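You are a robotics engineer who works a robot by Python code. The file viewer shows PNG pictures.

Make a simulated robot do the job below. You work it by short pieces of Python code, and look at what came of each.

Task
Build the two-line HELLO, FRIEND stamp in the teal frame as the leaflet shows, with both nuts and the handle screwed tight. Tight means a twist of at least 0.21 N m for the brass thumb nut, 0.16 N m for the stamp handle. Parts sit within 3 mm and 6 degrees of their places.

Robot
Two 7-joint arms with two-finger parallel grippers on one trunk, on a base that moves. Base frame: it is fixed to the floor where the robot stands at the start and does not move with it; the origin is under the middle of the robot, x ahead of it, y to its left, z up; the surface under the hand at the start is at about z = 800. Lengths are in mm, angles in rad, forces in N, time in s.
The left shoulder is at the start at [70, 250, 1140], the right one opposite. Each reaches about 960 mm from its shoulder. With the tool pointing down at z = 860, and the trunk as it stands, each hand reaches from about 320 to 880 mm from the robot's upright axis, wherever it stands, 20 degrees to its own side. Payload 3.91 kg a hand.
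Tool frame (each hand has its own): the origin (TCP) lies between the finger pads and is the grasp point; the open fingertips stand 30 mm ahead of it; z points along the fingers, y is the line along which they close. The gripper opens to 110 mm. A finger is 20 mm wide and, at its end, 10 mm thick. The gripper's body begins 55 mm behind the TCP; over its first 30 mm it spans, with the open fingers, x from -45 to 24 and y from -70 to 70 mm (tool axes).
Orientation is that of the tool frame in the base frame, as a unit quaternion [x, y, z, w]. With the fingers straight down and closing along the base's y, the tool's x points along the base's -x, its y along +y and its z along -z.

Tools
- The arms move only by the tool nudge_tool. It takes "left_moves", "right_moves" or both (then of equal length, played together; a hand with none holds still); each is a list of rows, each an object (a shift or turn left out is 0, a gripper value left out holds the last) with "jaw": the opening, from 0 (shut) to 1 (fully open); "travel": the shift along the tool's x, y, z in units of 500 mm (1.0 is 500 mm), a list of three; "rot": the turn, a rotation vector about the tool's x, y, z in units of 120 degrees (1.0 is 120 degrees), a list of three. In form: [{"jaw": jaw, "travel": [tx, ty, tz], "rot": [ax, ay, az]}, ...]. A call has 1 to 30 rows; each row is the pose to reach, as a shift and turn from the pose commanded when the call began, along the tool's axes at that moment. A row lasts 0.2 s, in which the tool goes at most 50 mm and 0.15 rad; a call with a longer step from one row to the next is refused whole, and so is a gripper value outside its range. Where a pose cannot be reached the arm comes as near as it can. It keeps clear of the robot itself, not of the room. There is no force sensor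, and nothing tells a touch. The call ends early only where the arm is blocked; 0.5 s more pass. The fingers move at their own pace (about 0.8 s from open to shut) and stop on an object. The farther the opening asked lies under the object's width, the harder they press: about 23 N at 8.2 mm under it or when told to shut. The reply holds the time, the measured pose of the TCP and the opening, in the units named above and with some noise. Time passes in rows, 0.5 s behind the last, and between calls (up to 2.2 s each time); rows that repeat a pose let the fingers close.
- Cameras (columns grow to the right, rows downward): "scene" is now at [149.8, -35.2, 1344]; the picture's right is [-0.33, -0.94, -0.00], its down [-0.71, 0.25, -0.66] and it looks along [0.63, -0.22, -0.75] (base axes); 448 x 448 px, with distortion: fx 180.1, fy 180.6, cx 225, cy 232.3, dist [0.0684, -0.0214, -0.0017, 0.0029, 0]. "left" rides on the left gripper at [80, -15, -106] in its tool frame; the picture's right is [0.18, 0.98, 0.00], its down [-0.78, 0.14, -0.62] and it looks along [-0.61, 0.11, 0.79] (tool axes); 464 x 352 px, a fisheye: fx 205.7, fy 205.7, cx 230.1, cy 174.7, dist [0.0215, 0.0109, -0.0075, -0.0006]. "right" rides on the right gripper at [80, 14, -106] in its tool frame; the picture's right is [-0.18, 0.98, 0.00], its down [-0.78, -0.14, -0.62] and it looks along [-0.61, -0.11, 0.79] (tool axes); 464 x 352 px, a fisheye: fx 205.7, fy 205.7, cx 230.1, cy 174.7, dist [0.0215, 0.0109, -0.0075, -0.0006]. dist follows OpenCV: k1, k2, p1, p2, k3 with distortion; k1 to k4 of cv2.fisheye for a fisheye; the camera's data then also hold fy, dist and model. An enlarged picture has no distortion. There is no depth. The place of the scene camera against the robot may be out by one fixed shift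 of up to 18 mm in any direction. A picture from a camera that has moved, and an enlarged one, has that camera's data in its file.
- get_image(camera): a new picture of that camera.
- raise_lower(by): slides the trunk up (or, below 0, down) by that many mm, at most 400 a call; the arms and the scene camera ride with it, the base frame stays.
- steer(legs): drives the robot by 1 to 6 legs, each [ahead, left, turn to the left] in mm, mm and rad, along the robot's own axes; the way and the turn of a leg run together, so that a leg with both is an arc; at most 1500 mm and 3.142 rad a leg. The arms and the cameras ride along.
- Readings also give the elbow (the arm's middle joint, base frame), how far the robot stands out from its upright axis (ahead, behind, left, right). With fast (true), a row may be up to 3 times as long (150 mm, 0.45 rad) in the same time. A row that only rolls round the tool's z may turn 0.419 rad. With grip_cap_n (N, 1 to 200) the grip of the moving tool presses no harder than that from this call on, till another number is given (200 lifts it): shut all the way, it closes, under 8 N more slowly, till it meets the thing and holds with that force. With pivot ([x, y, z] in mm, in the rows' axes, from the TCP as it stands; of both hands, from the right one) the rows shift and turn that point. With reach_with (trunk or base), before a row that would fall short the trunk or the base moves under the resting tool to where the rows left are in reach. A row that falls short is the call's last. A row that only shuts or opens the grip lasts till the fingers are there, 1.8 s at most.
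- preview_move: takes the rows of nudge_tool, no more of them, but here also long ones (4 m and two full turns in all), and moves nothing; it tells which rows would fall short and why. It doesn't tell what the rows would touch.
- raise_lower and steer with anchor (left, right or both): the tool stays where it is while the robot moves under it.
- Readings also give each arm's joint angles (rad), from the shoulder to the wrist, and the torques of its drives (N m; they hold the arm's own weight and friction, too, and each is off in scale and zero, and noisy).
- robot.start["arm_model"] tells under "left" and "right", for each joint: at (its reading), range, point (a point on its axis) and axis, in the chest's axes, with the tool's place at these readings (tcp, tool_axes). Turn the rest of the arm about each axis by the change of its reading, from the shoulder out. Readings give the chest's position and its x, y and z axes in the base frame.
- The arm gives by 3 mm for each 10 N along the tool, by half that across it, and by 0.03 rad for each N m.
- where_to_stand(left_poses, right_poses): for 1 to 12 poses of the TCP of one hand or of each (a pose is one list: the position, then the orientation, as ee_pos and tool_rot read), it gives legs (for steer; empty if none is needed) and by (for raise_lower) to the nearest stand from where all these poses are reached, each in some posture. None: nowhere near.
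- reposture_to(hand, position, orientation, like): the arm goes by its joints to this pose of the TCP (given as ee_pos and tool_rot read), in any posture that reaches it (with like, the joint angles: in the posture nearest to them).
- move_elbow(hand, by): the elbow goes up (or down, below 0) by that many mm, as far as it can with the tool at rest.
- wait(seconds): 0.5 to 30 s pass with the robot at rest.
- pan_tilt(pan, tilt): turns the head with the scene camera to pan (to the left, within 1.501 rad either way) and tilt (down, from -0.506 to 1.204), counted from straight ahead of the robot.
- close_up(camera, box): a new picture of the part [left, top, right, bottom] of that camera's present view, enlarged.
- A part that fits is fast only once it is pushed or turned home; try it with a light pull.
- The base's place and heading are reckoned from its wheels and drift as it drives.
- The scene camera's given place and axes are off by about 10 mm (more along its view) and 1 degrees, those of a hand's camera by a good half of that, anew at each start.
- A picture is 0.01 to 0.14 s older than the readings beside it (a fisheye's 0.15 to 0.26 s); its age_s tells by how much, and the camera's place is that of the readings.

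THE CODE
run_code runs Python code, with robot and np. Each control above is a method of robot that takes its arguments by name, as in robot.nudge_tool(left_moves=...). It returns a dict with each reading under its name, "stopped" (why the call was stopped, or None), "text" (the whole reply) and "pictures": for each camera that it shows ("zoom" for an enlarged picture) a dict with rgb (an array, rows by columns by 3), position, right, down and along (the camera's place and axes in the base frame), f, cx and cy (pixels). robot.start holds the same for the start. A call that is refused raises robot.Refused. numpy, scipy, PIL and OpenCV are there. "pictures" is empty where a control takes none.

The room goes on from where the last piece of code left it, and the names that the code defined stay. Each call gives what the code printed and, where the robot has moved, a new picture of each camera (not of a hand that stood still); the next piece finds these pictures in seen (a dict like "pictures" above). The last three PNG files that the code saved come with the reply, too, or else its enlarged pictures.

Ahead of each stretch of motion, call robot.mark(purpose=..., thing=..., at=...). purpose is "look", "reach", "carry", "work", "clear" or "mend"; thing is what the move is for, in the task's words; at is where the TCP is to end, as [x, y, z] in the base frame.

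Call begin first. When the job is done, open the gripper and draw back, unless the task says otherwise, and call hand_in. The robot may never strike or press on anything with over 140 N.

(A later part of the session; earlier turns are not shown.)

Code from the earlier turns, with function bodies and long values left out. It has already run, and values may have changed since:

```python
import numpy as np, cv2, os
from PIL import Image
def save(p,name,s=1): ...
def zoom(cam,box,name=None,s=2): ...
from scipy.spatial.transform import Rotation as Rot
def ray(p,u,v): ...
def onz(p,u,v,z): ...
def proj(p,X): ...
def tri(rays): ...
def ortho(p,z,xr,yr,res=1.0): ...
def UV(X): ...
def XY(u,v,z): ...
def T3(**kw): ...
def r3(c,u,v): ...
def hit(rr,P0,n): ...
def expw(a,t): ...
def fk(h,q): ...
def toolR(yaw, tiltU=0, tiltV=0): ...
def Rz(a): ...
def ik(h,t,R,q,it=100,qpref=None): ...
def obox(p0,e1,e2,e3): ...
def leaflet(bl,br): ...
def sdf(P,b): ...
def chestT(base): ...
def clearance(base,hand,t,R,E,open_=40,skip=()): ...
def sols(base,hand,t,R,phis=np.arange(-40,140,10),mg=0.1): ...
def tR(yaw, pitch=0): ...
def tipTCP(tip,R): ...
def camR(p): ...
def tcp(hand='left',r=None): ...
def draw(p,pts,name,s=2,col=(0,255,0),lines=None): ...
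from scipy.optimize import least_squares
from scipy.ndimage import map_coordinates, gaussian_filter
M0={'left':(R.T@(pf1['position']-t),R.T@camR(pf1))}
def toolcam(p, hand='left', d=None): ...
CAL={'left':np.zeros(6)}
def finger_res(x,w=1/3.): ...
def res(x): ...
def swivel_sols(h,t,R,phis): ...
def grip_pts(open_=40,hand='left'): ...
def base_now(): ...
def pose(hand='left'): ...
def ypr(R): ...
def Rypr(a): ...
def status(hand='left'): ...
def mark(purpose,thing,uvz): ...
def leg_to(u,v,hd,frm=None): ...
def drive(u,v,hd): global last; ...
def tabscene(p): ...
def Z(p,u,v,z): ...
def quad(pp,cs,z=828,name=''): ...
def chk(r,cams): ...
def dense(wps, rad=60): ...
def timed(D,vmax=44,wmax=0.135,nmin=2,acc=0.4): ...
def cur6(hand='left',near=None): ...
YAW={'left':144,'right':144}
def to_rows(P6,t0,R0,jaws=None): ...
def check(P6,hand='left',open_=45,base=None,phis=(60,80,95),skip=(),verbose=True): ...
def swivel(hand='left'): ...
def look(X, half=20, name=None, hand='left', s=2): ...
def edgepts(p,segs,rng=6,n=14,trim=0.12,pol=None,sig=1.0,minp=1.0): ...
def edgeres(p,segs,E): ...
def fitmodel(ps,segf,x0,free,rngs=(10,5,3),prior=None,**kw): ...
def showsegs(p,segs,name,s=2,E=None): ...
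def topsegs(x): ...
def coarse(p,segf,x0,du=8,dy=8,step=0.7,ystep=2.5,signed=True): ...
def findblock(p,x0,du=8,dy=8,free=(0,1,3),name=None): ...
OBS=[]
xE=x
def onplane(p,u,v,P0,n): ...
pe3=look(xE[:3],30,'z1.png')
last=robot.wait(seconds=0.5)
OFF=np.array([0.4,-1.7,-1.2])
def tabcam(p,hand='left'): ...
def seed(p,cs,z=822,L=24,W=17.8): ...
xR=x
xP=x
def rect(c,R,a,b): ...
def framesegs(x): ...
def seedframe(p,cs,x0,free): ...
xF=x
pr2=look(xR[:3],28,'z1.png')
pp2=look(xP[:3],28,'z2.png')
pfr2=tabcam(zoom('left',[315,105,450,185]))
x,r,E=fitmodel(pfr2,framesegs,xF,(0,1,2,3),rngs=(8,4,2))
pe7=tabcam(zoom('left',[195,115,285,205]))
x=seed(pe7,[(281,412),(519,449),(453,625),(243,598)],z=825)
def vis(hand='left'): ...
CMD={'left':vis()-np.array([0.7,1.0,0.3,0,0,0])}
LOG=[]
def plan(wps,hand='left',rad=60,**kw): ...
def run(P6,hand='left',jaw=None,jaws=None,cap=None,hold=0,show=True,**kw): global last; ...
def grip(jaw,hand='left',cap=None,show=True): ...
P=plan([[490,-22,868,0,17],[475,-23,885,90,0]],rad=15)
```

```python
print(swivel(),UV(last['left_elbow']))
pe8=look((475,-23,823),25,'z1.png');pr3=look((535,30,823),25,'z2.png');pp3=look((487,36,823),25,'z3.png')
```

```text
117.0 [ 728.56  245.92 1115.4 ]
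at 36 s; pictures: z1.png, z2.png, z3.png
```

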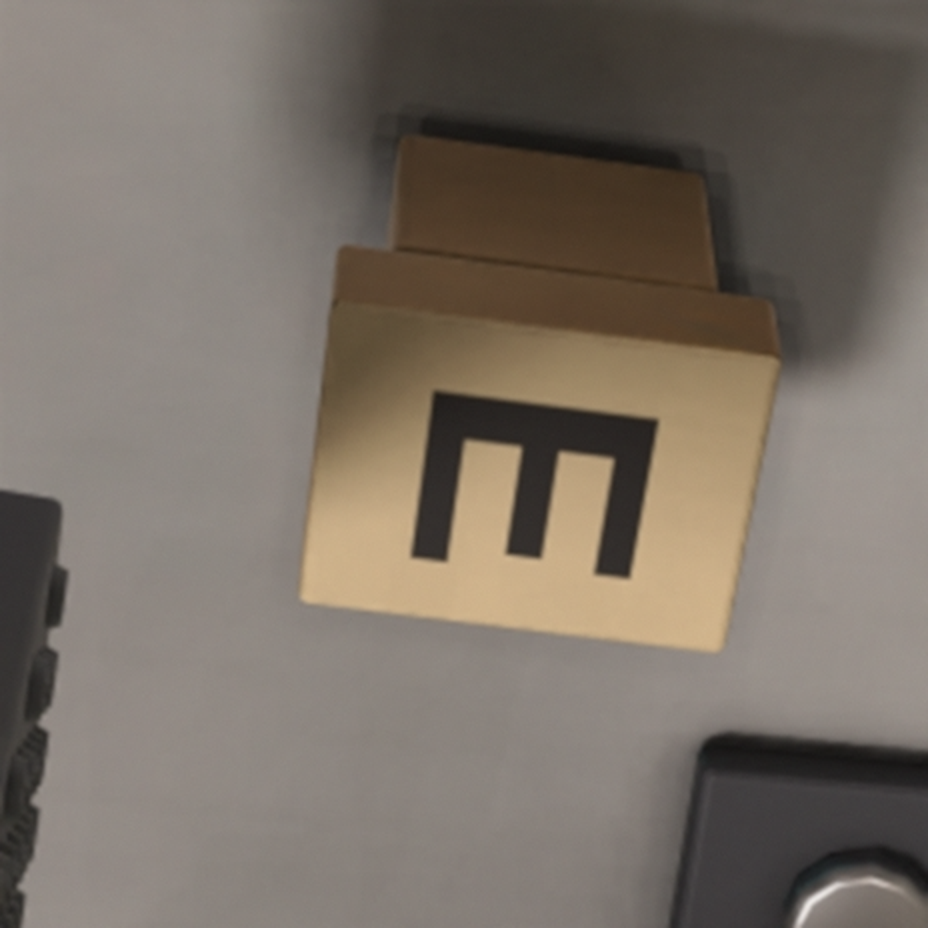

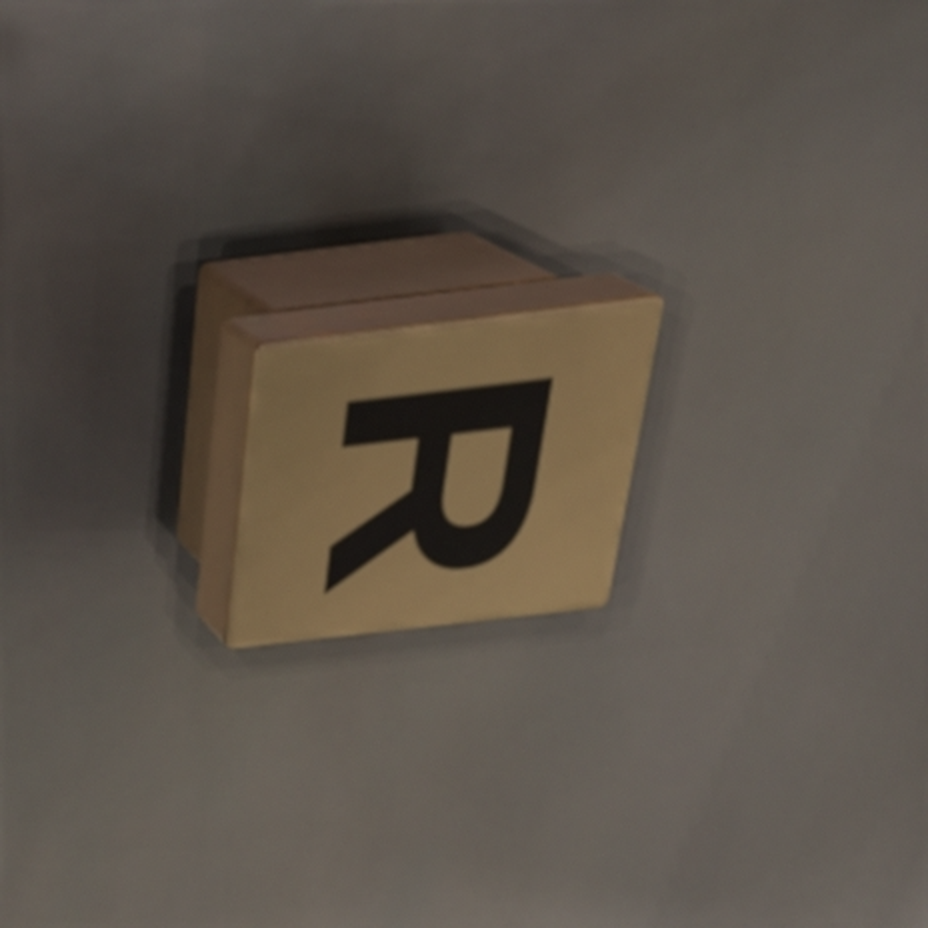

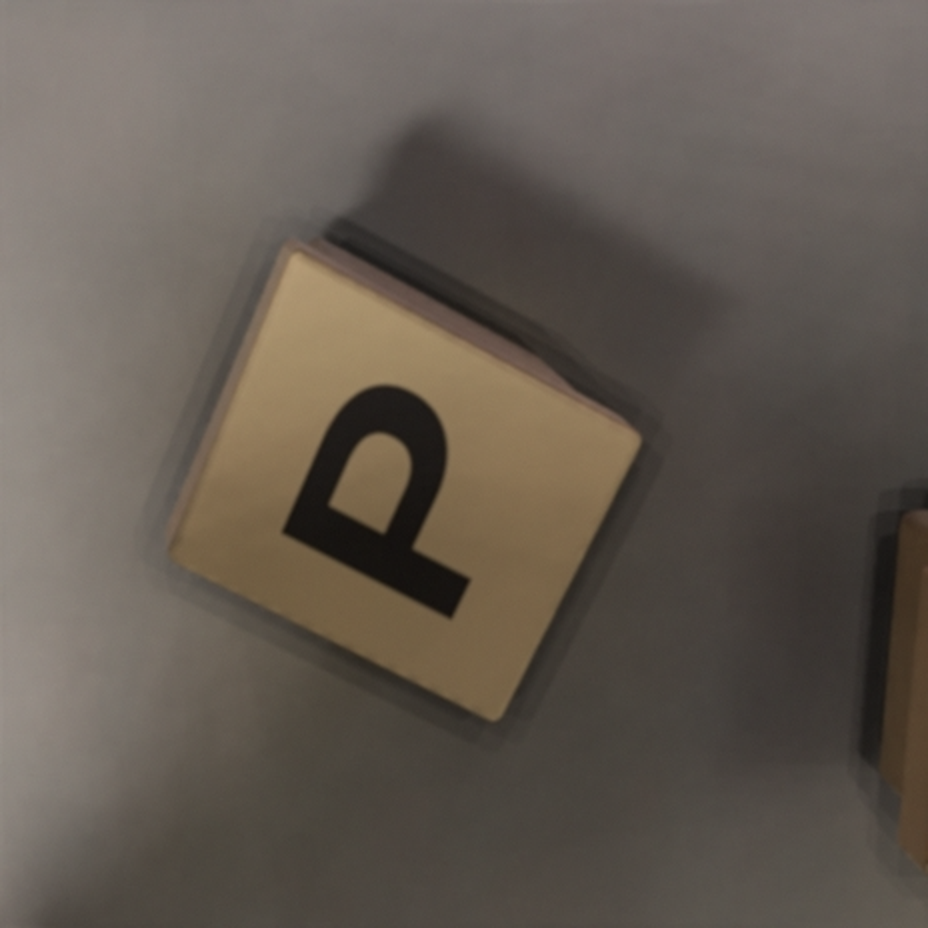

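```python
for nm,pp,cs in (('Eb',pe8,[(780,357),(720,652),(301,601),(334,302)]),('R',pr3,[(664,297),(607,605),(227,648),(255,346)]),('P',pp3,[(169,556),(297,249),(642,437),(497,723)])):
    x=seed(pp,cs);x,r,E=fitmodel(pp,topsegs,x,(0,1,2,3,5),rngs=(3,3),pol=[1]*4);print(nm,x,r);OBS.append((nm,pp,E[0]))
    if nm=='Eb':xEb=x
def recam(p,d,dt=np.zeros(3),dr=np.zeros(3)):
    q=toolcam(p['raw'],'left',d);o=dict(q);R=Rot.from_rotvec(dr).as_matrix()@p['Rtool']
    o['position']=p['tcam']+OFF+dt+R@q['position']
    for k in('right','down','along'):o[k]=R@q[k]
    return o
def bundle(OBS,init,sd_t=1.2,sd_r=0.0005,use_fingers=True):
    views=[]
    for nm,p,E in OBS:
        if not any(np.linalg.norm(p['tcam']-v)<0.5 for v in views): views.append(p['tcam'])
    vi=[int(np.argmin([np.linalg.norm(p['tcam']-v) for v in views])) for nm,p,E in OBS]
    names=[k for k in init if not k.startswith('F')];fr=[k for k in init if k.startswith('F')]
    x0=np.r_[CAL['left'],1.0,24,17.7,0.0,[19.2,113.5,40.8,79.4,173.6],np.concatenate([init[k][:4] for k in names+fr]),np.zeros(6*len(views))]
    def un(x):
        o=15;P_={}
        for k in names+fr:P_[k]=x[o:o+4];o+=4
        return P_,x[o:].reshape(-1,6)
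    def f(x):
        P_,V=un(x);r=[]
        for (nm,p,E),j in zip(OBS,vi):
            sg=framesegs(np.r_[P_[nm],x[10:15]]) if nm.startswith('F') else topsegs(np.r_[P_[nm],x[7:9]])
            r.append((edgeres(recam(p,x[:6],V[j,:3],V[j,3:]),sg,E))/(0.35*np.sqrt(14)))
        if use_fingers: r.append(np.array(finger_res(x[:7],1/4.)))
        zs=np.array([P_[k][2] for k in names])
        r+=[V[:,:3].ravel()/sd_t,V[:,3:].ravel()/sd_r,x[:3]/6,x[3:6]/0.012,[(x[6]-.8)/.5,(x[7]-24)/0.15],(zs-zs.mean())/0.3,[x[9]]]
        return np.concatenate(r)
    s=least_squares(f,x0,x_scale='jac',loss='soft_l1');P_,V=un(s.x)
    sd=np.sqrt(np.diag(np.linalg.pinv(s.jac.T@s.jac)))
    print('mount',M0['left'][0]+s.x[:3],'+-',sd[:3],'rot',np.degrees(s.x[3:6]),'+-',np.degrees(sd[3:6]),'recess',s.x[6],'block',s.x[7:9],'frame',s.x[10:15],'+-',sd[10:15],'cost',s.cost)
    for k in P_:print('  ',k,P_[k])
    print(np.c_[V[:,:3],np.degrees(V[:,3:])]);print('fingers',np.array(finger_res(s.x[:7],1)))
    return s.x,P_
init={'E2':xE,'R':xR,'P':xP,'Eb':xEb,'F':xF}
O2=[o for o in OBS if o[1] is not pe3]
xb,PB=bundle(O2,init);xb2,_=bundle(O2,init,use_fingers=False)
```

```text
Eb [478.51 -22.79 823.17   2.11  24.    18.26] 0.12805798859040607
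R [534.69  32.47 824.53  16.2   24.    18.  ] 0.06381179748847443
P [484.64  36.83 824.7  166.08  24.    17.97] 0.2491579084706559
mount [  80.14  -17.37 -110.02] +- [0.71 0.56 1.16] rot [-0.11  0.79 -0.18] +- [0.13 0.11 0.19] recess 1.1623123951438363 block [24.06 17.97] frame [ 18.69 112.39  39.73  77.22 171.52] +- [0.21 0.88 0.32 0.57 1.3 ] cost 108.20174396847811
   E2 [980.96  67.98 822.9  205.03]
   R [534.89  31.25 823.18  14.52]
   P [484.76  36.96 823.34 164.52]
   Eb [477.09 -21.98 822.18   0.56]
   F [ 508.68 -170.89  823.8     1.74]
[[-1.01 -0.31 -0.64 -0.    0.01  0.  ]
 [ 1.21  1.58  0.15  0.   -0.    0.  ]
 [-0.08 -0.78  2.47  0.   -0.   -0.  ]
 [ 0.19  1.02 -0.76 -0.   -0.01  0.02]
 [ 0.88 -0.79  1.99 -0.    0.    0.02]
 [-1.36 -0.12 -2.18 -0.    0.01 -1.65]]
fingers [ 1.07 -1.45  0.01  2.85  0.09 -3.63 -0.01  2.34]
mount [  80.88  -18.79 -107.62] +- [1.59 1.26 4.33] rot [-0.11  0.8   0.13] +- [0.13 0.12 0.35] recess 0.8 block [24.08 17.99] frame [ 18.72 112.88  39.78  77.32 172.19] +- [0.21 0.97 0.33 0.6  1.41] cost 105.92550663873723
   E2 [981.68  66.22 819.99 204.72]
   R [534.5   32.23 820.28  14.22]
   P [484.34  38.19 820.43 164.22]
   Eb [476.36 -20.77 819.28   0.27]
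   F [ 507.23 -170.13  821.26    1.4 ]
[[-0.42 -0.12 -0.36 -0.    0.    0.  ]
 [ 1.03  1.39  0.1   0.   -0.    0.  ]
 [-0.41 -1.04  2.17  0.   -0.   -0.  ]
 [-0.2   0.53 -0.9  -0.   -0.01  0.02]
 [ 0.52 -1.43  1.8   0.    0.    0.02]
 [-0.29  0.47 -2.48 -0.    0.   -1.63]]
fingers [25.29 33.   24.04 36.81 27.12 20.89 25.56 27.39]
at 36 s; pictures: none, as the robot has not moved
```

```python
last=robot.wait(seconds=0.5);print(vis()-CMD['left'])
OBS=[o for o in OBS if o[1] not in () and not any(o[1] is q for q in (pe8,pr3,pp3))] if False else [o for o in OBS if not any(o[1] is q for q in (pe8,pr3,pp3,pe3))]
for nm,x0 in (('Eb',[477,-22,823,0.5]),('R',[535,31,823,14]),('P',[485,37,823,164])):
    pp=look(x0[:3],25)
    x,r,E=fitmodel(pp,topsegs,[*x0,24,18],(0,1,3),rngs=(12,6),pol=[1]*4);x,r,E=fitmodel(pp,topsegs,x,(0,1,2,3,5),rngs=(4,3),pol=[1]*4);print(nm,x,r);OBS.append((nm,pp,E[0]));showsegs(pp,topsegs(x),'z_%s.png'%nm,1)
    if nm=='Eb':xEb=x
```

```text
[ 2.81  0.6  -0.42 -0.68  0.28  0.03]
Traceback (most recent call last):
  File "code50", line 6, in <module>
    x,r,E=fitmodel(pp,topsegs,[*x0,24,18],(0,1,3),rngs=(12,6),pol=[1]*4);x,r,E=fitmodel(pp,topsegs,x,(0,1,2,3,5),rngs=(4,3),pol=[1]*4);print(nm,x,r);OBS.append((nm,pp,E[0]));showsegs(pp,topsegs(x),'z_%s.png'%nm,1)
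                                                                               ~~~~~~~~^^^^^^^^^^^^^^^^^^^^^^^^^^^^^^^^^^^^^^^^^^^^^^^
  File "code35", line 35, in fitmodel
    s=least_squares(f,x[free],loss='soft_l1',f_scale=0.5);x[free]=s.x
  File "code35", line 34, in f
    return np.concatenate(r+([prior(xx)] if prior else []))
           ~~~~~~~~~~~~~~^^^^^^^^^^^^^^^^^^^^^^^^^^^^^^^^^^
ValueError: need at least one array to concatenate
at 37 s; pictures: scene, 129_zoom.png
```

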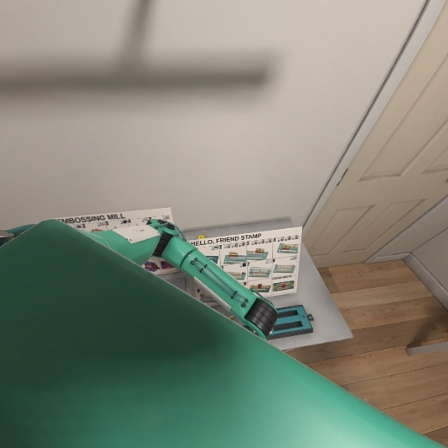

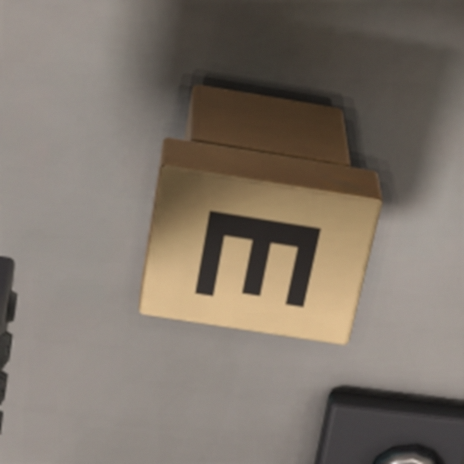

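```python
def edgepts(p,segs,rng=6,n=14,trim=0.12,pol=None,sig=1.0,minp=0.7,w=(1,1,1)):
    key=('sm',sig)
    if key not in p: p[key]=gaussian_filter(p['rgb'].astype(float),(sig,sig,0))
    im=p[key];H,Wd=im.shape[:2];out=[];w=np.array(w,float)
    offs=np.arange(-rng-2,rng+2.01,0.5)
    for i,(A,B) in enumerate(segs):
        a,b=proj(p,[A,B]);L=np.linalg.norm(b-a)
        if L<4 or not np.isfinite(L):continue
        tg_=(b-a)/L;nr=np.array([-tg_[1],tg_[0]])
        for s in np.linspace(trim,1-trim,n):
            c=a+(b-a)*s
            if not(rng+4<c[0]<Wd-rng-4 and rng+4<c[1]<H-rng-4):continue
            pts=c+offs[:,None,None]*nr+np.array([-2,-1,0,1,2.])[None,:,None]*tg_
            pr=np.stack([map_coordinates(im[...,k],[pts[...,1],pts[...,0]],order=1).mean(1) for k in range(3)],1)
            d=np.gradient(pr,0.5,axis=0);g=np.linalg.norm(d,axis=1);sel=g
            if pol is not None and pol[i]: sel=g*((d@w)*pol[i]>0)
            j=np.argmax(sel*np.exp(-0.5*(offs/rng)**2))
            if j<2 or j>len(offs)-3 or sel[j]<minp:continue
            lo=j;hi=j
            while lo>0 and g[lo-1]>0.6*g[j] and j-lo<8:lo-=1
            while hi<len(g)-1 and g[hi+1]>0.6*g[j] and hi-j<8:hi+=1
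            ww=g[lo:hi+1]-0.55*g[j];o=(ww*offs[lo:hi+1]).sum()/ww.sum()
            out.append((i,*(c+o*nr),g[j]))
    return np.array(out).reshape(-1,4)
def coarse(p,segf,x0,du=8,dy=8,step=0.5,ystep=2.0,chan=None,dz=(0,)):
    f=p['rgb'].astype(float);ch=np.log(np.maximum(f[...,1]-f[...,2],0)+25) if chan is None else chan(f)
    im=gaussian_filter(ch,2.5);gy,gx=np.gradient(im);best=(-1e9,None)
    g=np.arange(-du,du+.01,step);D=np.array([(a,b,c) for a in g for b in g for c in dz])
    for a in np.arange(-dy,dy+.01,ystep):
        x=np.array(x0,float);x[3]+=a;sg=np.array(segf(x));s=np.linspace(.08,.92,10)[None,:,None]
        P_=(sg[:,:1]*(1-s)+sg[:,1:]*s).reshape(-1,3);t=proj(p,sg[:,1])-proj(p,sg[:,0]);t/=np.linalg.norm(t,axis=1)[:,None];nr=np.repeat(np.stack([-t[:,1],t[:,0]],1),10,0)
        uv=proj(p,(P_[None]+D[:,None]).reshape(-1,3));c=[uv[:,1],uv[:,0]]
        v=map_coordinates(gx,c,order=1).reshape(len(D),-1)*nr[:,0]+map_coordinates(gy,c,order=1).reshape(len(D),-1)*nr[:,1]
        sc=(np.sign(v)*np.sqrt(np.abs(v))).sum(1);j=sc.argmax()
        if sc[j]>best[0]: y=x.copy();y[:3]+=D[j];best=(sc[j],y)
    return best[1]
WB=(0,1,-1)
def findblock(p,x0,du=9,dy=8,name=None,s=1):
    x=coarse(p,topsegs,[*x0[:4],24,18],du,dy)
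    x,r,E=fitmodel(p,topsegs,x,(0,1,3),rngs=(5,),pol=[1]*4,w=WB)
    x,r,E=fitmodel(p,topsegs,x,(0,1,2,3),rngs=(4,3),pol=[1]*4,w=WB)
    if name: showsegs(p,topsegs(x),name,s)
    return x,r,E[0]
for nm,x0 in (('Eb',[477,-22,823,0.5]),('R',[535,31,823,14]),('P',[485,37,823,164])):
    pp=look(x0[:3],25);x,r,E=findblock(pp,x0,name='z_%s.png'%nm);print(nm,x,r);OBS.append((nm,pp,E))
    if nm=='Eb':xEb=x
O2=[o for o in OBS if o[0]!='E2'];init2={k:v for k,v in init.items() if k!='E2'}
xb,PB=bundle(O2,init2,sd_t=1.5,sd_r=0.001)
```

```text
Eb [479.54 -22.98 825.36   0.35  24.    18.  ] 0.33348585835519273
R [537.95  29.09 824.3   14.23  24.    18.  ] 0.128008811538749
P [488.13  35.26 824.18 164.09  24.    18.  ] 0.22241659699969674
mount [  80.64  -16.22 -110.9 ] +- [0.86 0.76 1.45] rot [0.23 0.79 0.02] +- [0.16 0.13 0.22] recess 1.4237532464310112 block [23.97 17.9 ] frame [ 18.57 110.88  39.46  76.69 169.4 ] +- [0.23 1.13 0.4  0.74 1.68] cost 42.571427588815766
   R [536.27  30.32 825.13  14.22]
   P [486.41  36.41 825.18 164.11]
   Eb [478.02 -21.92 825.17   0.43]
   F [ 509.14 -170.09  824.97    1.55]
[[ 0.31  0.7  -0.46  0.01 -0.   -0.02]
 [ 0.86 -0.98  2.51 -0.03  0.01 -0.01]
 [-1.47  0.19 -1.03  0.01  0.01  0.04]]
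fingers [ 0.48 -0.52  0.37  1.89 -0.85 -3.35  0.24  2.06]
at 37 s; pictures: z_Eb.png, z_R.png, z_P.png
```

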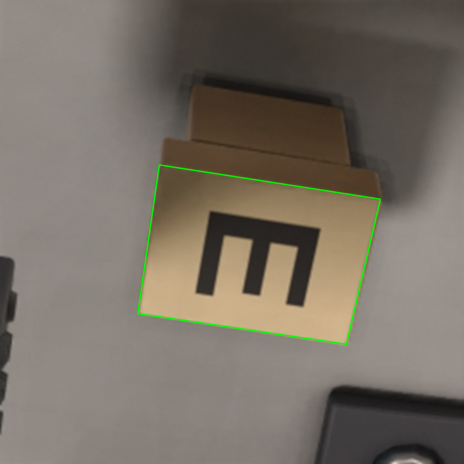

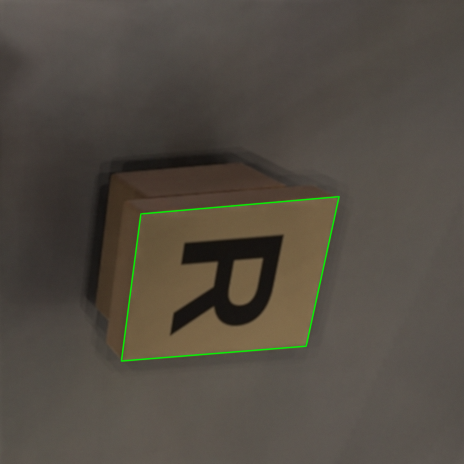

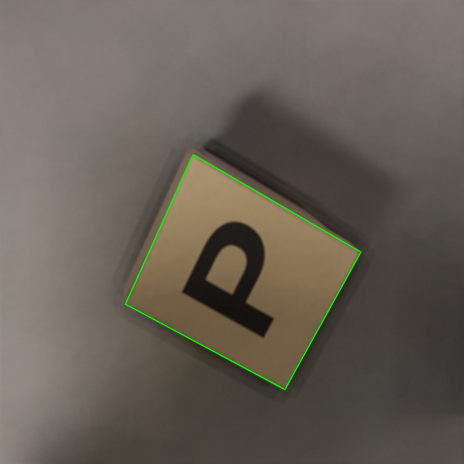

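```python
CAL['left']=xb[:6].copy()
pe9=look(xEb[:3],25);xEb,r,E=findblock(pe9,xEb);print(xEb,r)
R=Rz(np.radians(xEb[3]));n=R[:,1]
for nm,u,v in [('stemL',383,172),('stemR',686,216),('headL',326,277),('headR',754,341)]:
    print(nm,R.T@(onplane(pe9,u,v,xEb[:3]+n*9,n)-xEb[:3]))
mark('reach','letter block E',(478,-22,849))
last=robot.move_elbow(hand='left',by=110);print(swivel(),last['stopped'],vis()-CMD['left'])
BIAS=np.array([1.2,0.6,-0.3,0,0,0])
def graspose(x,side=1,depth=6.5):
    yaw=x[3]+90*side;yaw+=360*np.round((YAW['left']-yaw)/360);return np.array([x[0],x[1],x[2]-depth+30,yaw,0,0])
g=graspose(xEb);print(g)
P=plan([g-BIAS],vmax=20);run(P,jaw=38,hold=2)
pe10=look(xEb[:3],25);x,r,E=findblock(pe10,xEb,name='z1.png',s=2);print(x,r,'in tool',pe10['Rtool'].T@(x[:3]-pe10['ttool']))
```

```text
[479.54 -22.24 826.     0.32  24.    18.  ] 0.28038305200947633
stemL [ -5.97   9.   -19.41]
stemR [ 12.31   9.   -20.06]
headL [-9.04  9.   -2.84]
headR [15.01  9.   -3.18]
86.0 None [ 1.95  1.28 -1.46 -0.58  0.33  0.13]
[479.54 -22.24 849.5   90.32   0.     0.  ]
t=39 at [479.63 -22.32 849.7   89.85   0.15   0.04] open 38.2 | vis-cmd [ 1.29  0.52 -0.1  -0.47  0.15  0.04] read-cmd [0.98 3.5  1.7 ] 
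    q [ 1.1   0.2  -2.21  1.92  0.81 -1.13  1.11] tau [19.29 -3.18  7.54  4.47 -0.17  0.15  0.4 ] chest 1397.8
[477.21 -21.77 827.17   0.05  24.    18.  ] 0.2680832813725713 in tool [ 0.61 -2.4  22.53]
at 39 s; pictures: scene, left, z1.png
```

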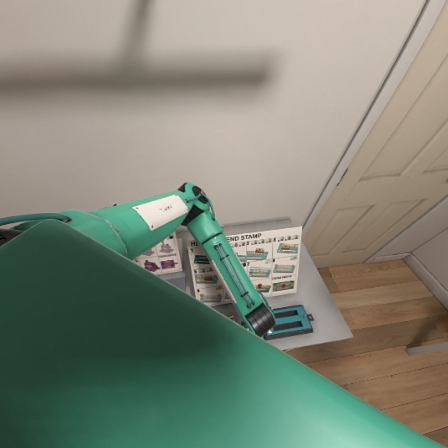

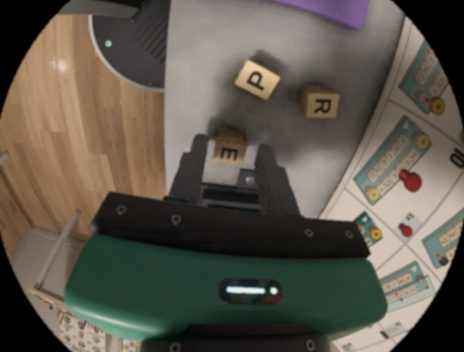

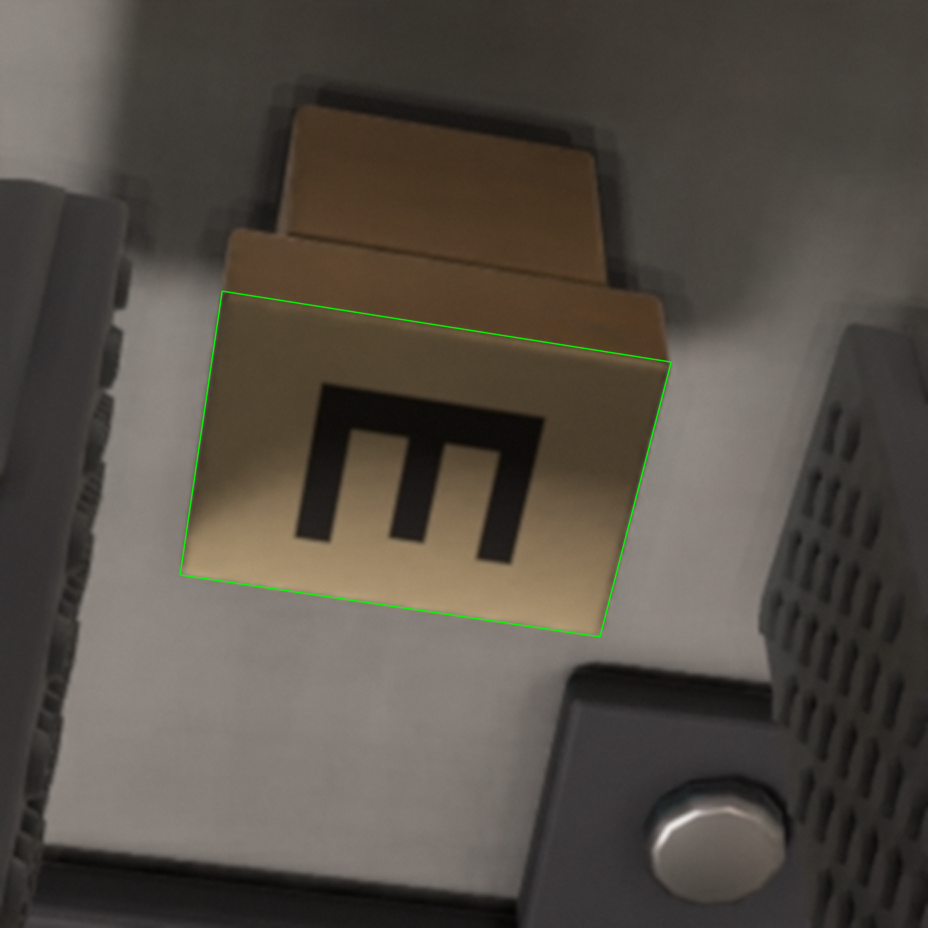

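```python
R=Rz(np.radians(x[3]));n=R[:,1]
for nm,u,v in [('stemL',296,105),('stemR',594,151),('headL',231,228),('headR',661,296)]:
    print(nm,R.T@(onplane(pe10,u,v,x[:3]+n*9,n)-x[:3]))
def centre_close(x,p,depth=6.5,cap=None,side=1):
    g=graspose(x,side,depth);d=g-np.r_[p['ttool'],vis()[3:]];d[4:]=0
    c=CMD['left']+d
    run([c,c],jaws=[None,0],cap=cap,hold=0)
centre_close(x,pe10,depth=7)
assert 21<last['left_opening']<25
mark('carry','letter block E',(529,-142,880))
c=CMD['left'].copy();c[2]=960;c[0]+=20;c[1]-=10
P=plan([[*CMD['left'][:2],CMD['left'][2]+25,CMD['left'][3]],c],rad=20);run(P,hold=1)
pe11=tabcam(zoom('left',[195,115,275,195],'z1.png'))
```

```text
stemL [ -9.02   9.   -24.06]
stemR [  8.96   9.   -24.51]
headL [-11.92   9.    -7.17]
headR [11.94  9.   -7.29]
t=40 at [477.45 -21.23 849.59  90.42   0.01   0.08] open 23.1 | vis-cmd [ 1.54  1.06 -0.68 -0.1   0.01  0.08] read-cmd [0.39 1.29 1.63] 
    q [ 1.1   0.2  -2.21  1.92  0.81 -1.14  1.12] tau [18.64 -3.42  7.71  4.53  0.    0.18  0.36] chest 1397.8
t=42 at [496.18 -32.45 958.35  90.43   0.06   0.1 ] open 23.1 | vis-cmd [ 0.26 -0.16 -1.65 -0.09  0.06  0.1 ] read-cmd [-0.48  0.32 -0.9 ] 
    q [ 1.29  0.24 -2.1   2.13  0.99 -1.24  1.13] tau [20.77 -2.68  8.96  3.7   0.02  0.05  0.51] chest 1397.1
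at 42 s; pictures: scene, left, z1.png
```

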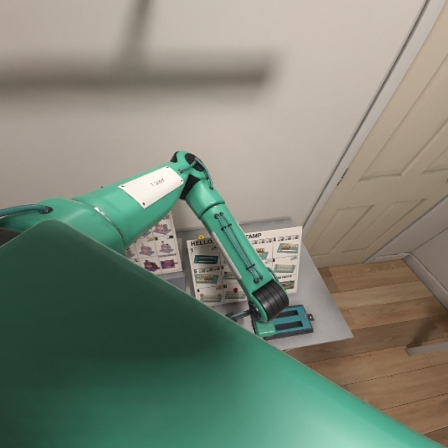

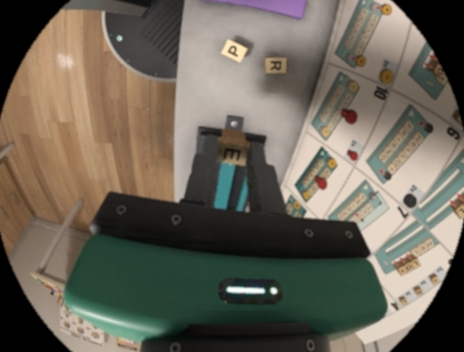

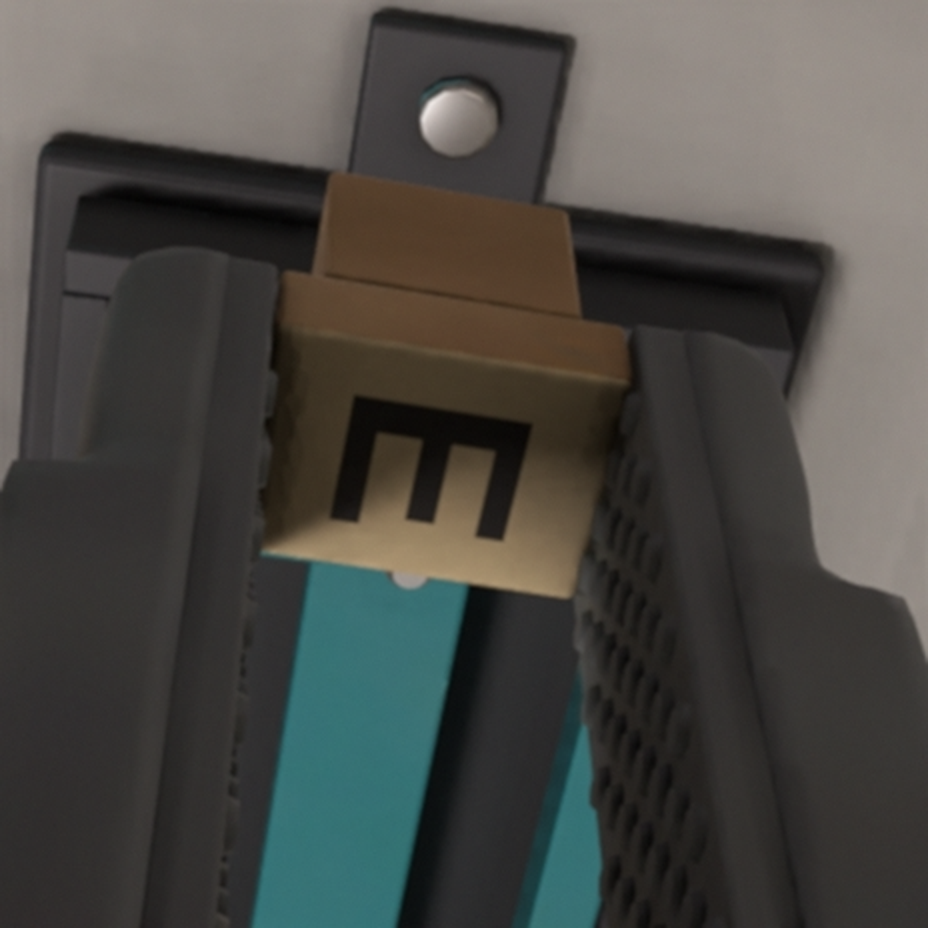

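```python
def ride(fn):
    # base or trunk move with the arm riding along: carry the commanded pose with it
    global last
    e=CMD['left']-vis();b0=base_now();last=fn();b1=base_now();YAW['left']+=b1[2]-b0[2]
    e[:3]=Rz(np.radians(b1[2]-b0[2]))@e[:3];CMD['left']=vis()+e
    print('base',np.array(b1),'hand',CMD['left'],last['stopped'])
def drive(u,v,hd): ride(lambda:robot.steer(legs=[leg_to(u,v,hd)]))
drive(60,50,-20)
FD=np.array([18.65,111,39.5,77,170]);FP=np.array([509.1,-170.1,825.5,1.55])
def slotpos(row,k,F=None,pitch=18.45):
    F=FP if F is None else F;R=Rz(np.radians(F[3]))
    return F[:3]+R@np.array([FD[2]/2*(1 if row==0 else -1),(2.5-k)*pitch,0])
s=slotpos(0,1);print(s)
P=plan([[s[0]-5,s[1]+25,925,91.5],[s[0],s[1]+5,895,91.5]],rad=40);check(P,open_=24);run(P,hold=2);print(swivel())
```

```text
base [  59.33   49.68  -20.21 1397.2 ] hand [347.42 -42.11 959.35 106.48   0.1   -0.03] None
[ 528.09 -141.9   825.5 ]
  arm clear {60: (161, 'hello'), 80: (161, 'hello'), 95: (161, 'hello')} hand clear (80, 'hello') 
  qmin [ 1.26  0.18 -2.14  1.47  1.05 -1.17  0.24] qmax [ 1.35  0.27 -2.    2.08  1.28 -1.07  1.07]
t=46 at [ 530.07 -139.2   894.44   91.44    0.19    0.1 ] open 23.1 | vis-cmd [ 1.97 -2.3  -0.56 -0.06  0.19  0.1 ] read-cmd [ 0.07 -1.04  0.  ] 
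    q [ 1.31  0.16 -2.08  1.5   1.31 -1.01  0.28] tau [26.01 -1.99  9.    0.64 -0.19  0.05  0.47] chest 1396.9
75.0
at 46 s; pictures: scene, right, left
```

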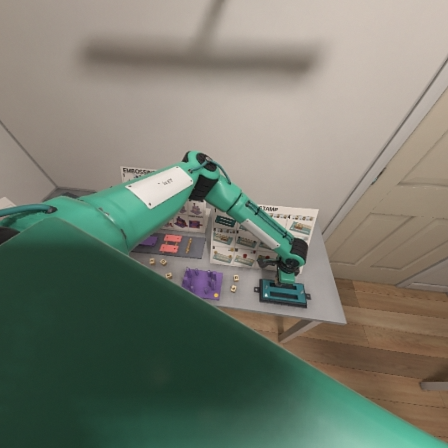

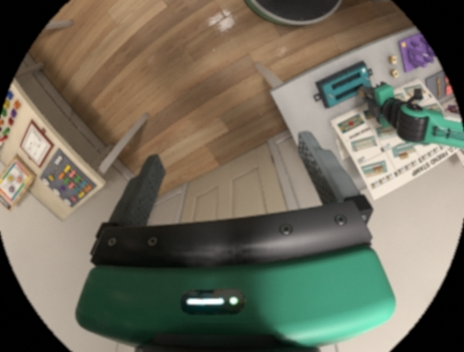

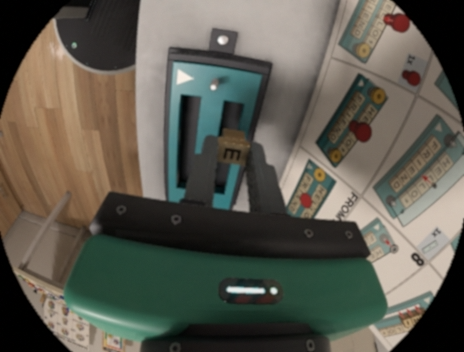

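```python
def raybox(o,P,c,A,h):
    o_=A@(o-c);d=(P-o)@A.T;d=np.where(np.abs(d)<1e-9,1e-9,d)
    t1=(-h-o_)/d;t2=(h-o_)/d;tn=np.minimum(t1,t2).max(1);tf=np.maximum(t1,t2).min(1)
    return (tn<tf)&(tn<0.995)&(tf>0)
PLACED={}
def occluders(p,held='block',F=None):
    t,R=p['ttool'],p['Rtool'];o=p['open']/2;B=[]
    def tb(lo,hi): lo=np.array(lo,float);hi=np.array(hi,float);B.append((t+R@((lo+hi)/2),R.T,(hi-lo)/2))
    for s in(-1,1):
        tb([-11.5,min(s*(o-1),s*(o+12)),-55],[11.5,max(s*(o-1),s*(o+12)),31.5]);tb([-11.5,min(s*o,s*(o+22)),-55],[11.5,max(s*o,s*(o+22)),7])
    tb([-45,-80,-110],[25.5,80,-52])
    if held=='block': tb([-11,-13,21],[11,13,32]);tb([-11,-10.3,21],[11,10.3,50.5])
    elif held is not None:
        for lo,hi in held: tb(lo,hi)
    if F is not None:
        RF=Rz(np.radians(F[3]))
        for s in(-1,1): B.append((F[:3]+RF@np.array([0,s*STUD,11]),RF.T,np.array([4.5,4.5,12.5])))
        for (row,k),dv in PLACED.items(): B.append((F[:3]+RF@np.array([FD[2]/2*(1-2*row),dv,3.6]),RF.T,np.array([13,10,4.6])))
        for b in EXTRA: B.append((F[:3]+RF@np.array(b[0],float),RF.T,np.array(b[1],float)))
    return B
STUD=71;EXTRA=[]
def visE(p,segs,E,B,z=None):
    if len(E)==0:return E
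    S_=np.array(segs);i=E[:,0].astype(int);o=p['position'];P=[]
    for k,(u,v) in zip(i,E[:,1:3]):
        _,d=ray(p,u,v);a,b=S_[k];t=(b-a)/np.linalg.norm(b-a);n=np.cross(d,np.cross(t,d));P.append(a+t*((o-a)@n)/(t@n))
    P=np.array(P);ok=np.ones(len(P),bool)
    for b in B: ok&=~raybox(o,P,*b)
    return E[ok]
def fitmodel(ps,segf,x0,free,rngs=(10,5,3),prior=None,occ=None,**kw):
    ps=ps if isinstance(ps,list) else [ps];x=np.array(x0,float);free=list(free)
    for rg in rngs:
        Es=[edgepts(p,segf(x),rg,**kw) for p in ps]
        if occ: Es=[visE(p,segf(x),E,occ(p,x)) for p,E in zip(ps,Es)]
        def f(y):
            xx=x.copy();xx[free]=y
            r=[edgeres(p,segf(xx),E) for p,E in zip(ps,Es) if len(E)]
            return np.concatenate(r+([prior(xx)] if prior else []))
        s=least_squares(f,x[free],loss='cauchy' if rg<5 else 'soft_l1',f_scale=0.5);x[free]=s.x
    return x,float(np.median(np.abs(s.fun))),Es
def showfit(p,segs,E,name,s=2):
    im=cv2.resize(p['rgb'],None,fx=s,fy=s,interpolation=cv2.INTER_CUBIC).copy()
    uv=((proj(p,np.array(segs,float).reshape(-1,3))+.5)*s-.5).reshape(-1,2,2)
    for a,b in uv:
        if np.abs([a,b]).max()<2e4: cv2.line(im,tuple(int(round(x*16)) for x in a),tuple(int(round(x*16)) for x in b),(0,255,0),1,cv2.LINE_AA,4)
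    for e in E: cv2.circle(im,tuple(int(round(((x+.5)*s-.5)*16)) for x in e[1:3]),24,(255,0,0),-1,cv2.LINE_AA,4)
    Image.fromarray(im).save(name)
FPOL=[-1]*8+[1]*4
pa=tabcam(zoom('left',[165,55,275,165]));pb=tabcam(zoom('left',[160,120,265,215]))
x0=np.r_[FP,FD]
x=coarse(pa,lambda x:[(b,a) for a,b in framesegs(x)[:8]]+framesegs(x)[8:],x0,du=14,dy=3,step=0.7,ystep=1,chan=lambda f:np.log(f[...,1]+10));print(x)
x,r,Es=fitmodel([pa,pb],framesegs,x,(0,1,2,3),rngs=(8,4,2.5),pol=FPOL,w=(0,1,0),n=40,trim=0.04,occ=lambda p,x:occluders(p,'block',x));print(x,r)
x,r,Es=fitmodel([pa,pb],framesegs,x,(0,1,3,4,5,6,7,8),rngs=(2.5,),pol=FPOL,w=(0,1,0),n=40,trim=0.04,occ=lambda p,x:occluders(p,'block',x));print(x,r)
showfit(pa,framesegs(x),Es[0],'z1.png');showfit(pb,framesegs(x),Es[1],'z2.png');xF2=x
OBS+=[('F2',pa,Es[0]),('F2',pb,Es[1])]
```

```text
[ 508.4  -168.    825.5     1.55   18.65  111.     39.5    77.    170.  ]
[ 508.5  -168.33  824.67    1.31   18.65  111.     39.5    77.    170.  ] 0.8424547307276642
[ 508.35 -168.88  824.67    1.43   19.32  112.2    39.62   76.82  170.4 ] 0.233748140773677
at 46 s; pictures: z1.png, z2.png
```

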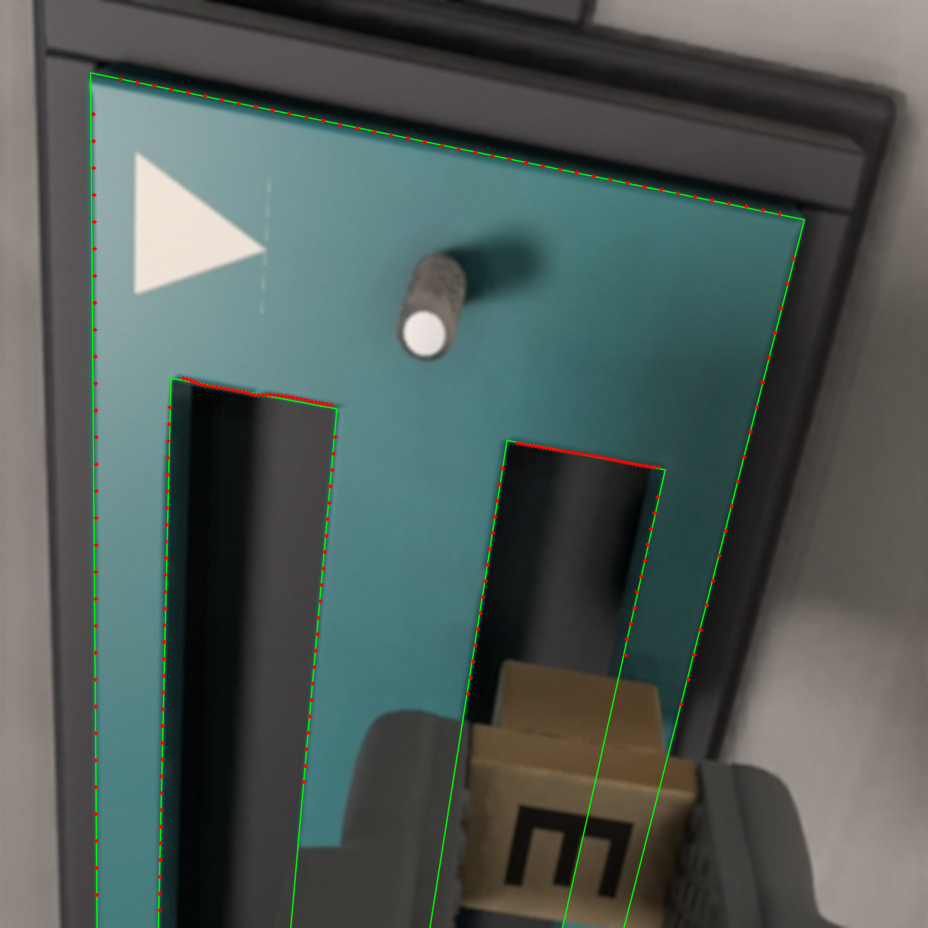

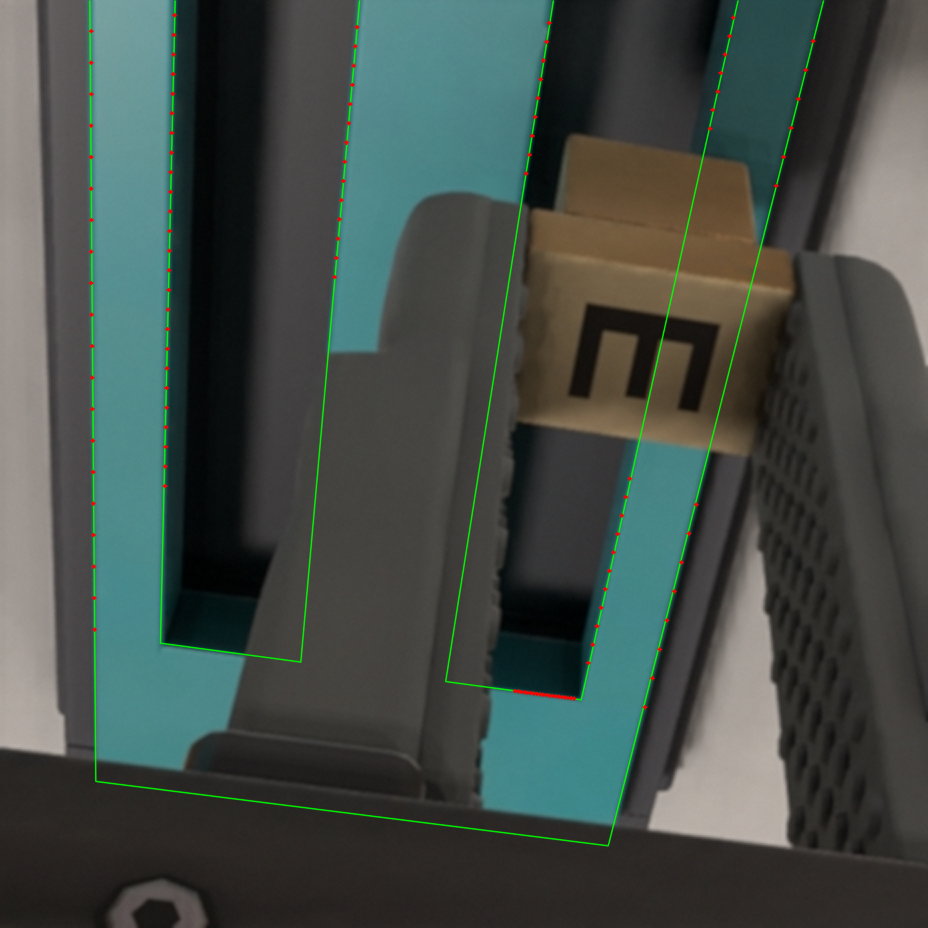

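```python
FD=np.array([19.25,112.2,39.6,76.8,170.4])
HT,ST=7.2,24.3
def heldpose(x):
    # tool-frame pose of the block: origin at top centre; axes: bx toward camera, by along closing, bz down
    return x[:3],Rot.from_euler('yxz',x[3:6],degrees=True).as_matrix()
def heldsegs(x):
    c,R=heldpose(x);f=lambda *a:c+R@np.array(a,float)
    return [(f(9,-11,0),f(9,11,0)),(f(-9,9,0),f(-9,-10,0)),(f(9,-9,ST),f(9,9,ST)),(f(9,-9,HT+1),f(9,-9,ST)),(f(9,9,ST),f(9,9,HT+1)),(f(9,-12,HT),f(9,-9.3,HT)),(f(9,9.3,HT),f(9,12,HT))]
def held(x0=(0,0,23,0,0,0),name=None):
    p=toolcam(zoom('left',[208,120,262,174]));x=np.array(x0,float)
    im=gaussian_filter(np.log(np.maximum(p['rgb'][...,0].astype(float)-p['rgb'][...,2],0)+25),2.0);gy,gx=np.gradient(im)
    best=(-1e9,None)
    for dx in np.arange(-3,3.1,0.5):
      for dz in np.arange(-3,3.1,0.5):
        y=x+[dx,0,dz,0,0,0];sg=np.array(heldsegs(y))[[1,2,5,6]];s=np.linspace(.1,.9,8)[None,:,None];uv=proj(p,(sg[:,:1]*(1-s)+sg[:,1:]*s).reshape(-1,3))
        v=map_coordinates(gy,[uv[:,1],uv[:,0]],order=1).reshape(4,8)*np.array([-1,1,.3,.3])[:,None];sc=(np.sign(v)*np.sqrt(np.abs(v))).sum()-0.02*(dx*dx+dz*dz)
        if sc>best[0]:best=(sc,y)
    pr=lambda x:np.array([x[3]/2,x[4]/0.3,x[5]/0.3])
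    x,r,E=fitmodel(p,heldsegs,best[1],range(6),rngs=(5,3,2.5),prior=pr,n=14)
    if name: showfit(p,heldsegs(x),E[0],name)
    return x,r
xh,r=held(name='z1.png');print(xh,r)
def framefit(F0,name=None,held_='block',rngs=(8,4,2.5),du=3):
    full=tabcam(robot.get_image(camera='left')['pictures']['left']);ps=[]
    for b in ([165,70,275,180],[160,125,275,210]): ps.append(tabcam(zoom('left',b)))
    x=np.r_[F0,FD]
    x,r,Es=fitmodel(ps,framesegs,x,(0,1,2,3),rngs=rngs,pol=FPOL,w=(0,1,0),n=40,trim=0.04,occ=lambda p,x:occluders(p,held_,x))
    if name: showfit(ps[0],framesegs(x),Es[0],name)
    return x[:4],r,ps[0],[len(e) for e in Es]
def block_vs_slot(xh,F,p,row,dv):
    c,R=heldpose(xh);RF=Rz(np.radians(F[3]));Rb=p['Rtool']@R
    foot=p['ttool']+p['Rtool']@(c+R@np.array([0,0,ST]))
    e=RF.T@(foot-F[:3])-np.array([FD[2]/2*(1-2*row),dv,0])
    a=ypr(RF.T@Rb);return e,np.array([(a[0]-90+90)%180-90,a[1],a[2]])
FP,r,p_,n_=framefit(xF2[:4],'z2.png');print(FP,r,n_)
print(block_vs_slot(xh,FP,p_,0,1.5*18.55-1.5))
```

```text
[ 0.87 -0.31 22.31  0.17 -0.03  0.15] 0.214977048550276
[ 508.37 -168.85  824.67    1.43] 0.2662023904158439 [235, 131]
(array([ 2.25,  3.56, 23.15]), array([-0.14,  0.02,  0.07]))
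at 46 s; pictures: z1.png, z2.png
```

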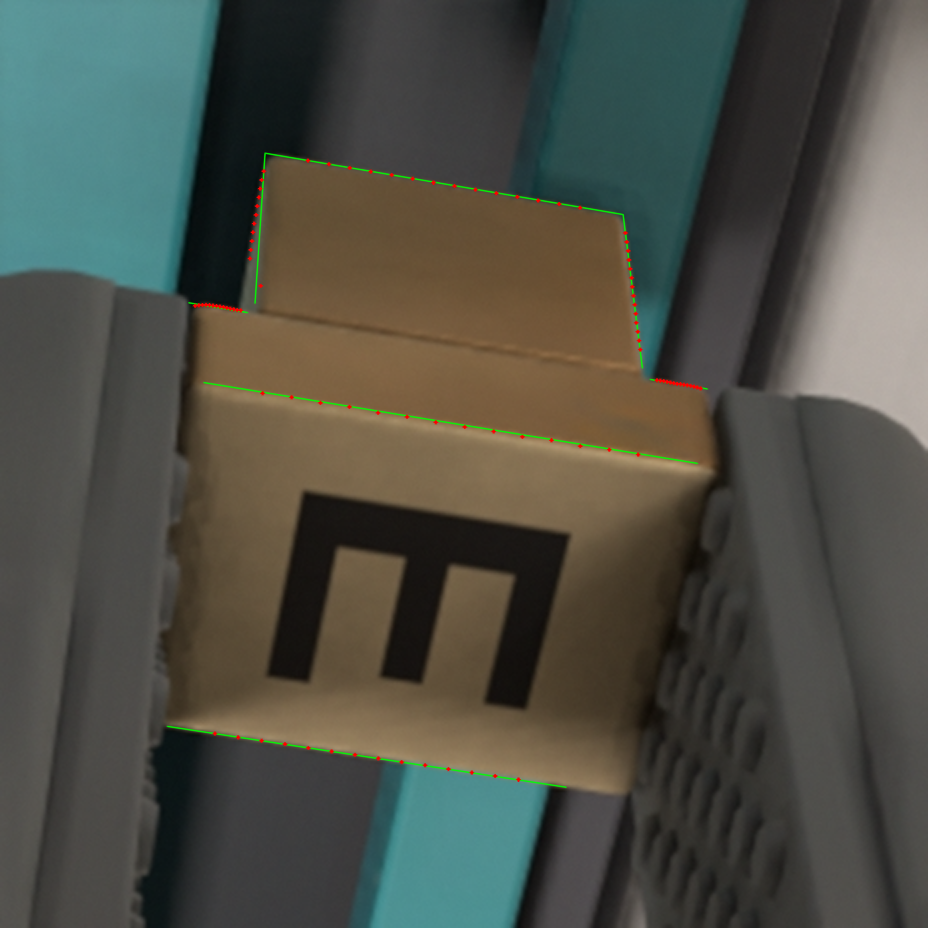

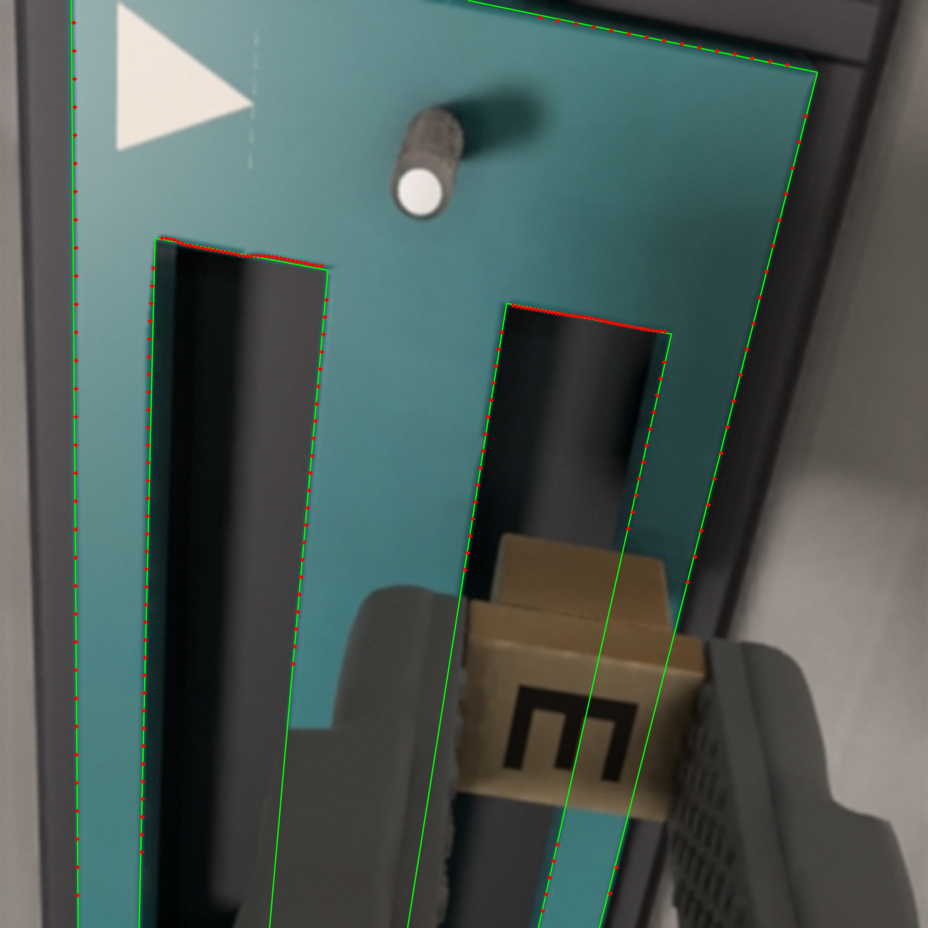

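```python
def heldsegs(x):
    c,R=heldpose(x);f=lambda *a:c+R@np.array(a,float)
    return [(f(9,-11,0),f(9,11,0)),(f(-9,9,0),f(-9,-10,0)),(f(9,-9,ST),f(9,9,ST)),(f(-2,-9,ST),f(9,-9,ST)),(f(9,9,ST),f(9,9,HT+1)),(f(9,-12,HT),f(9,-9.8,HT)),(f(9,9.3,HT),f(9,12,HT))]
xh,r=held();print(xh,r)
def correct(e,a,height,F=None):
    F=FP if F is None else F;c=CMD['left'].copy();c[:3]-=Rz(np.radians(F[3]))@(e-np.array([0,0,height]));c[3]-=a[0];return c
dvE=1.5*18.55-1.5
e,a=block_vs_slot(xh,FP,p_,0,dvE)
run(plan([correct(e,a,3)],vmax=15),hold=2)
FP,r,p_,n_=framefit(FP,'z2.png');print(FP,r,n_);e,a=block_vs_slot(xh,FP,p_,0,dvE);print(e,a)
pz_=zoom('left',[208,112,262,166],'z1.png')
```

```text
[ 0.78 -0.3  22.46  0.21 -0.19  0.03] 0.16643299904914943
t=47 at [ 526.36 -140.52  874.46   91.34    0.05    0.02] open 23.1 | vis-cmd [ 0.52 -0.08 -0.54 -0.18  0.05  0.02] read-cmd [ 0.72 -0.85  0.3 ] 
    q [ 1.28  0.14 -2.09  1.45  1.29 -1.    0.27] tau [24.6  -3.54  8.73  0.83 -0.05  0.14  0.44] chest 1397.0
[ 506.66 -168.39  825.06    1.31] 0.3273266493429956 [220, 105]
[0.3  1.91 2.64] [ 0.   -0.16 -0.17]
at 47 s; pictures: scene, left, z2.png, z1.png
```

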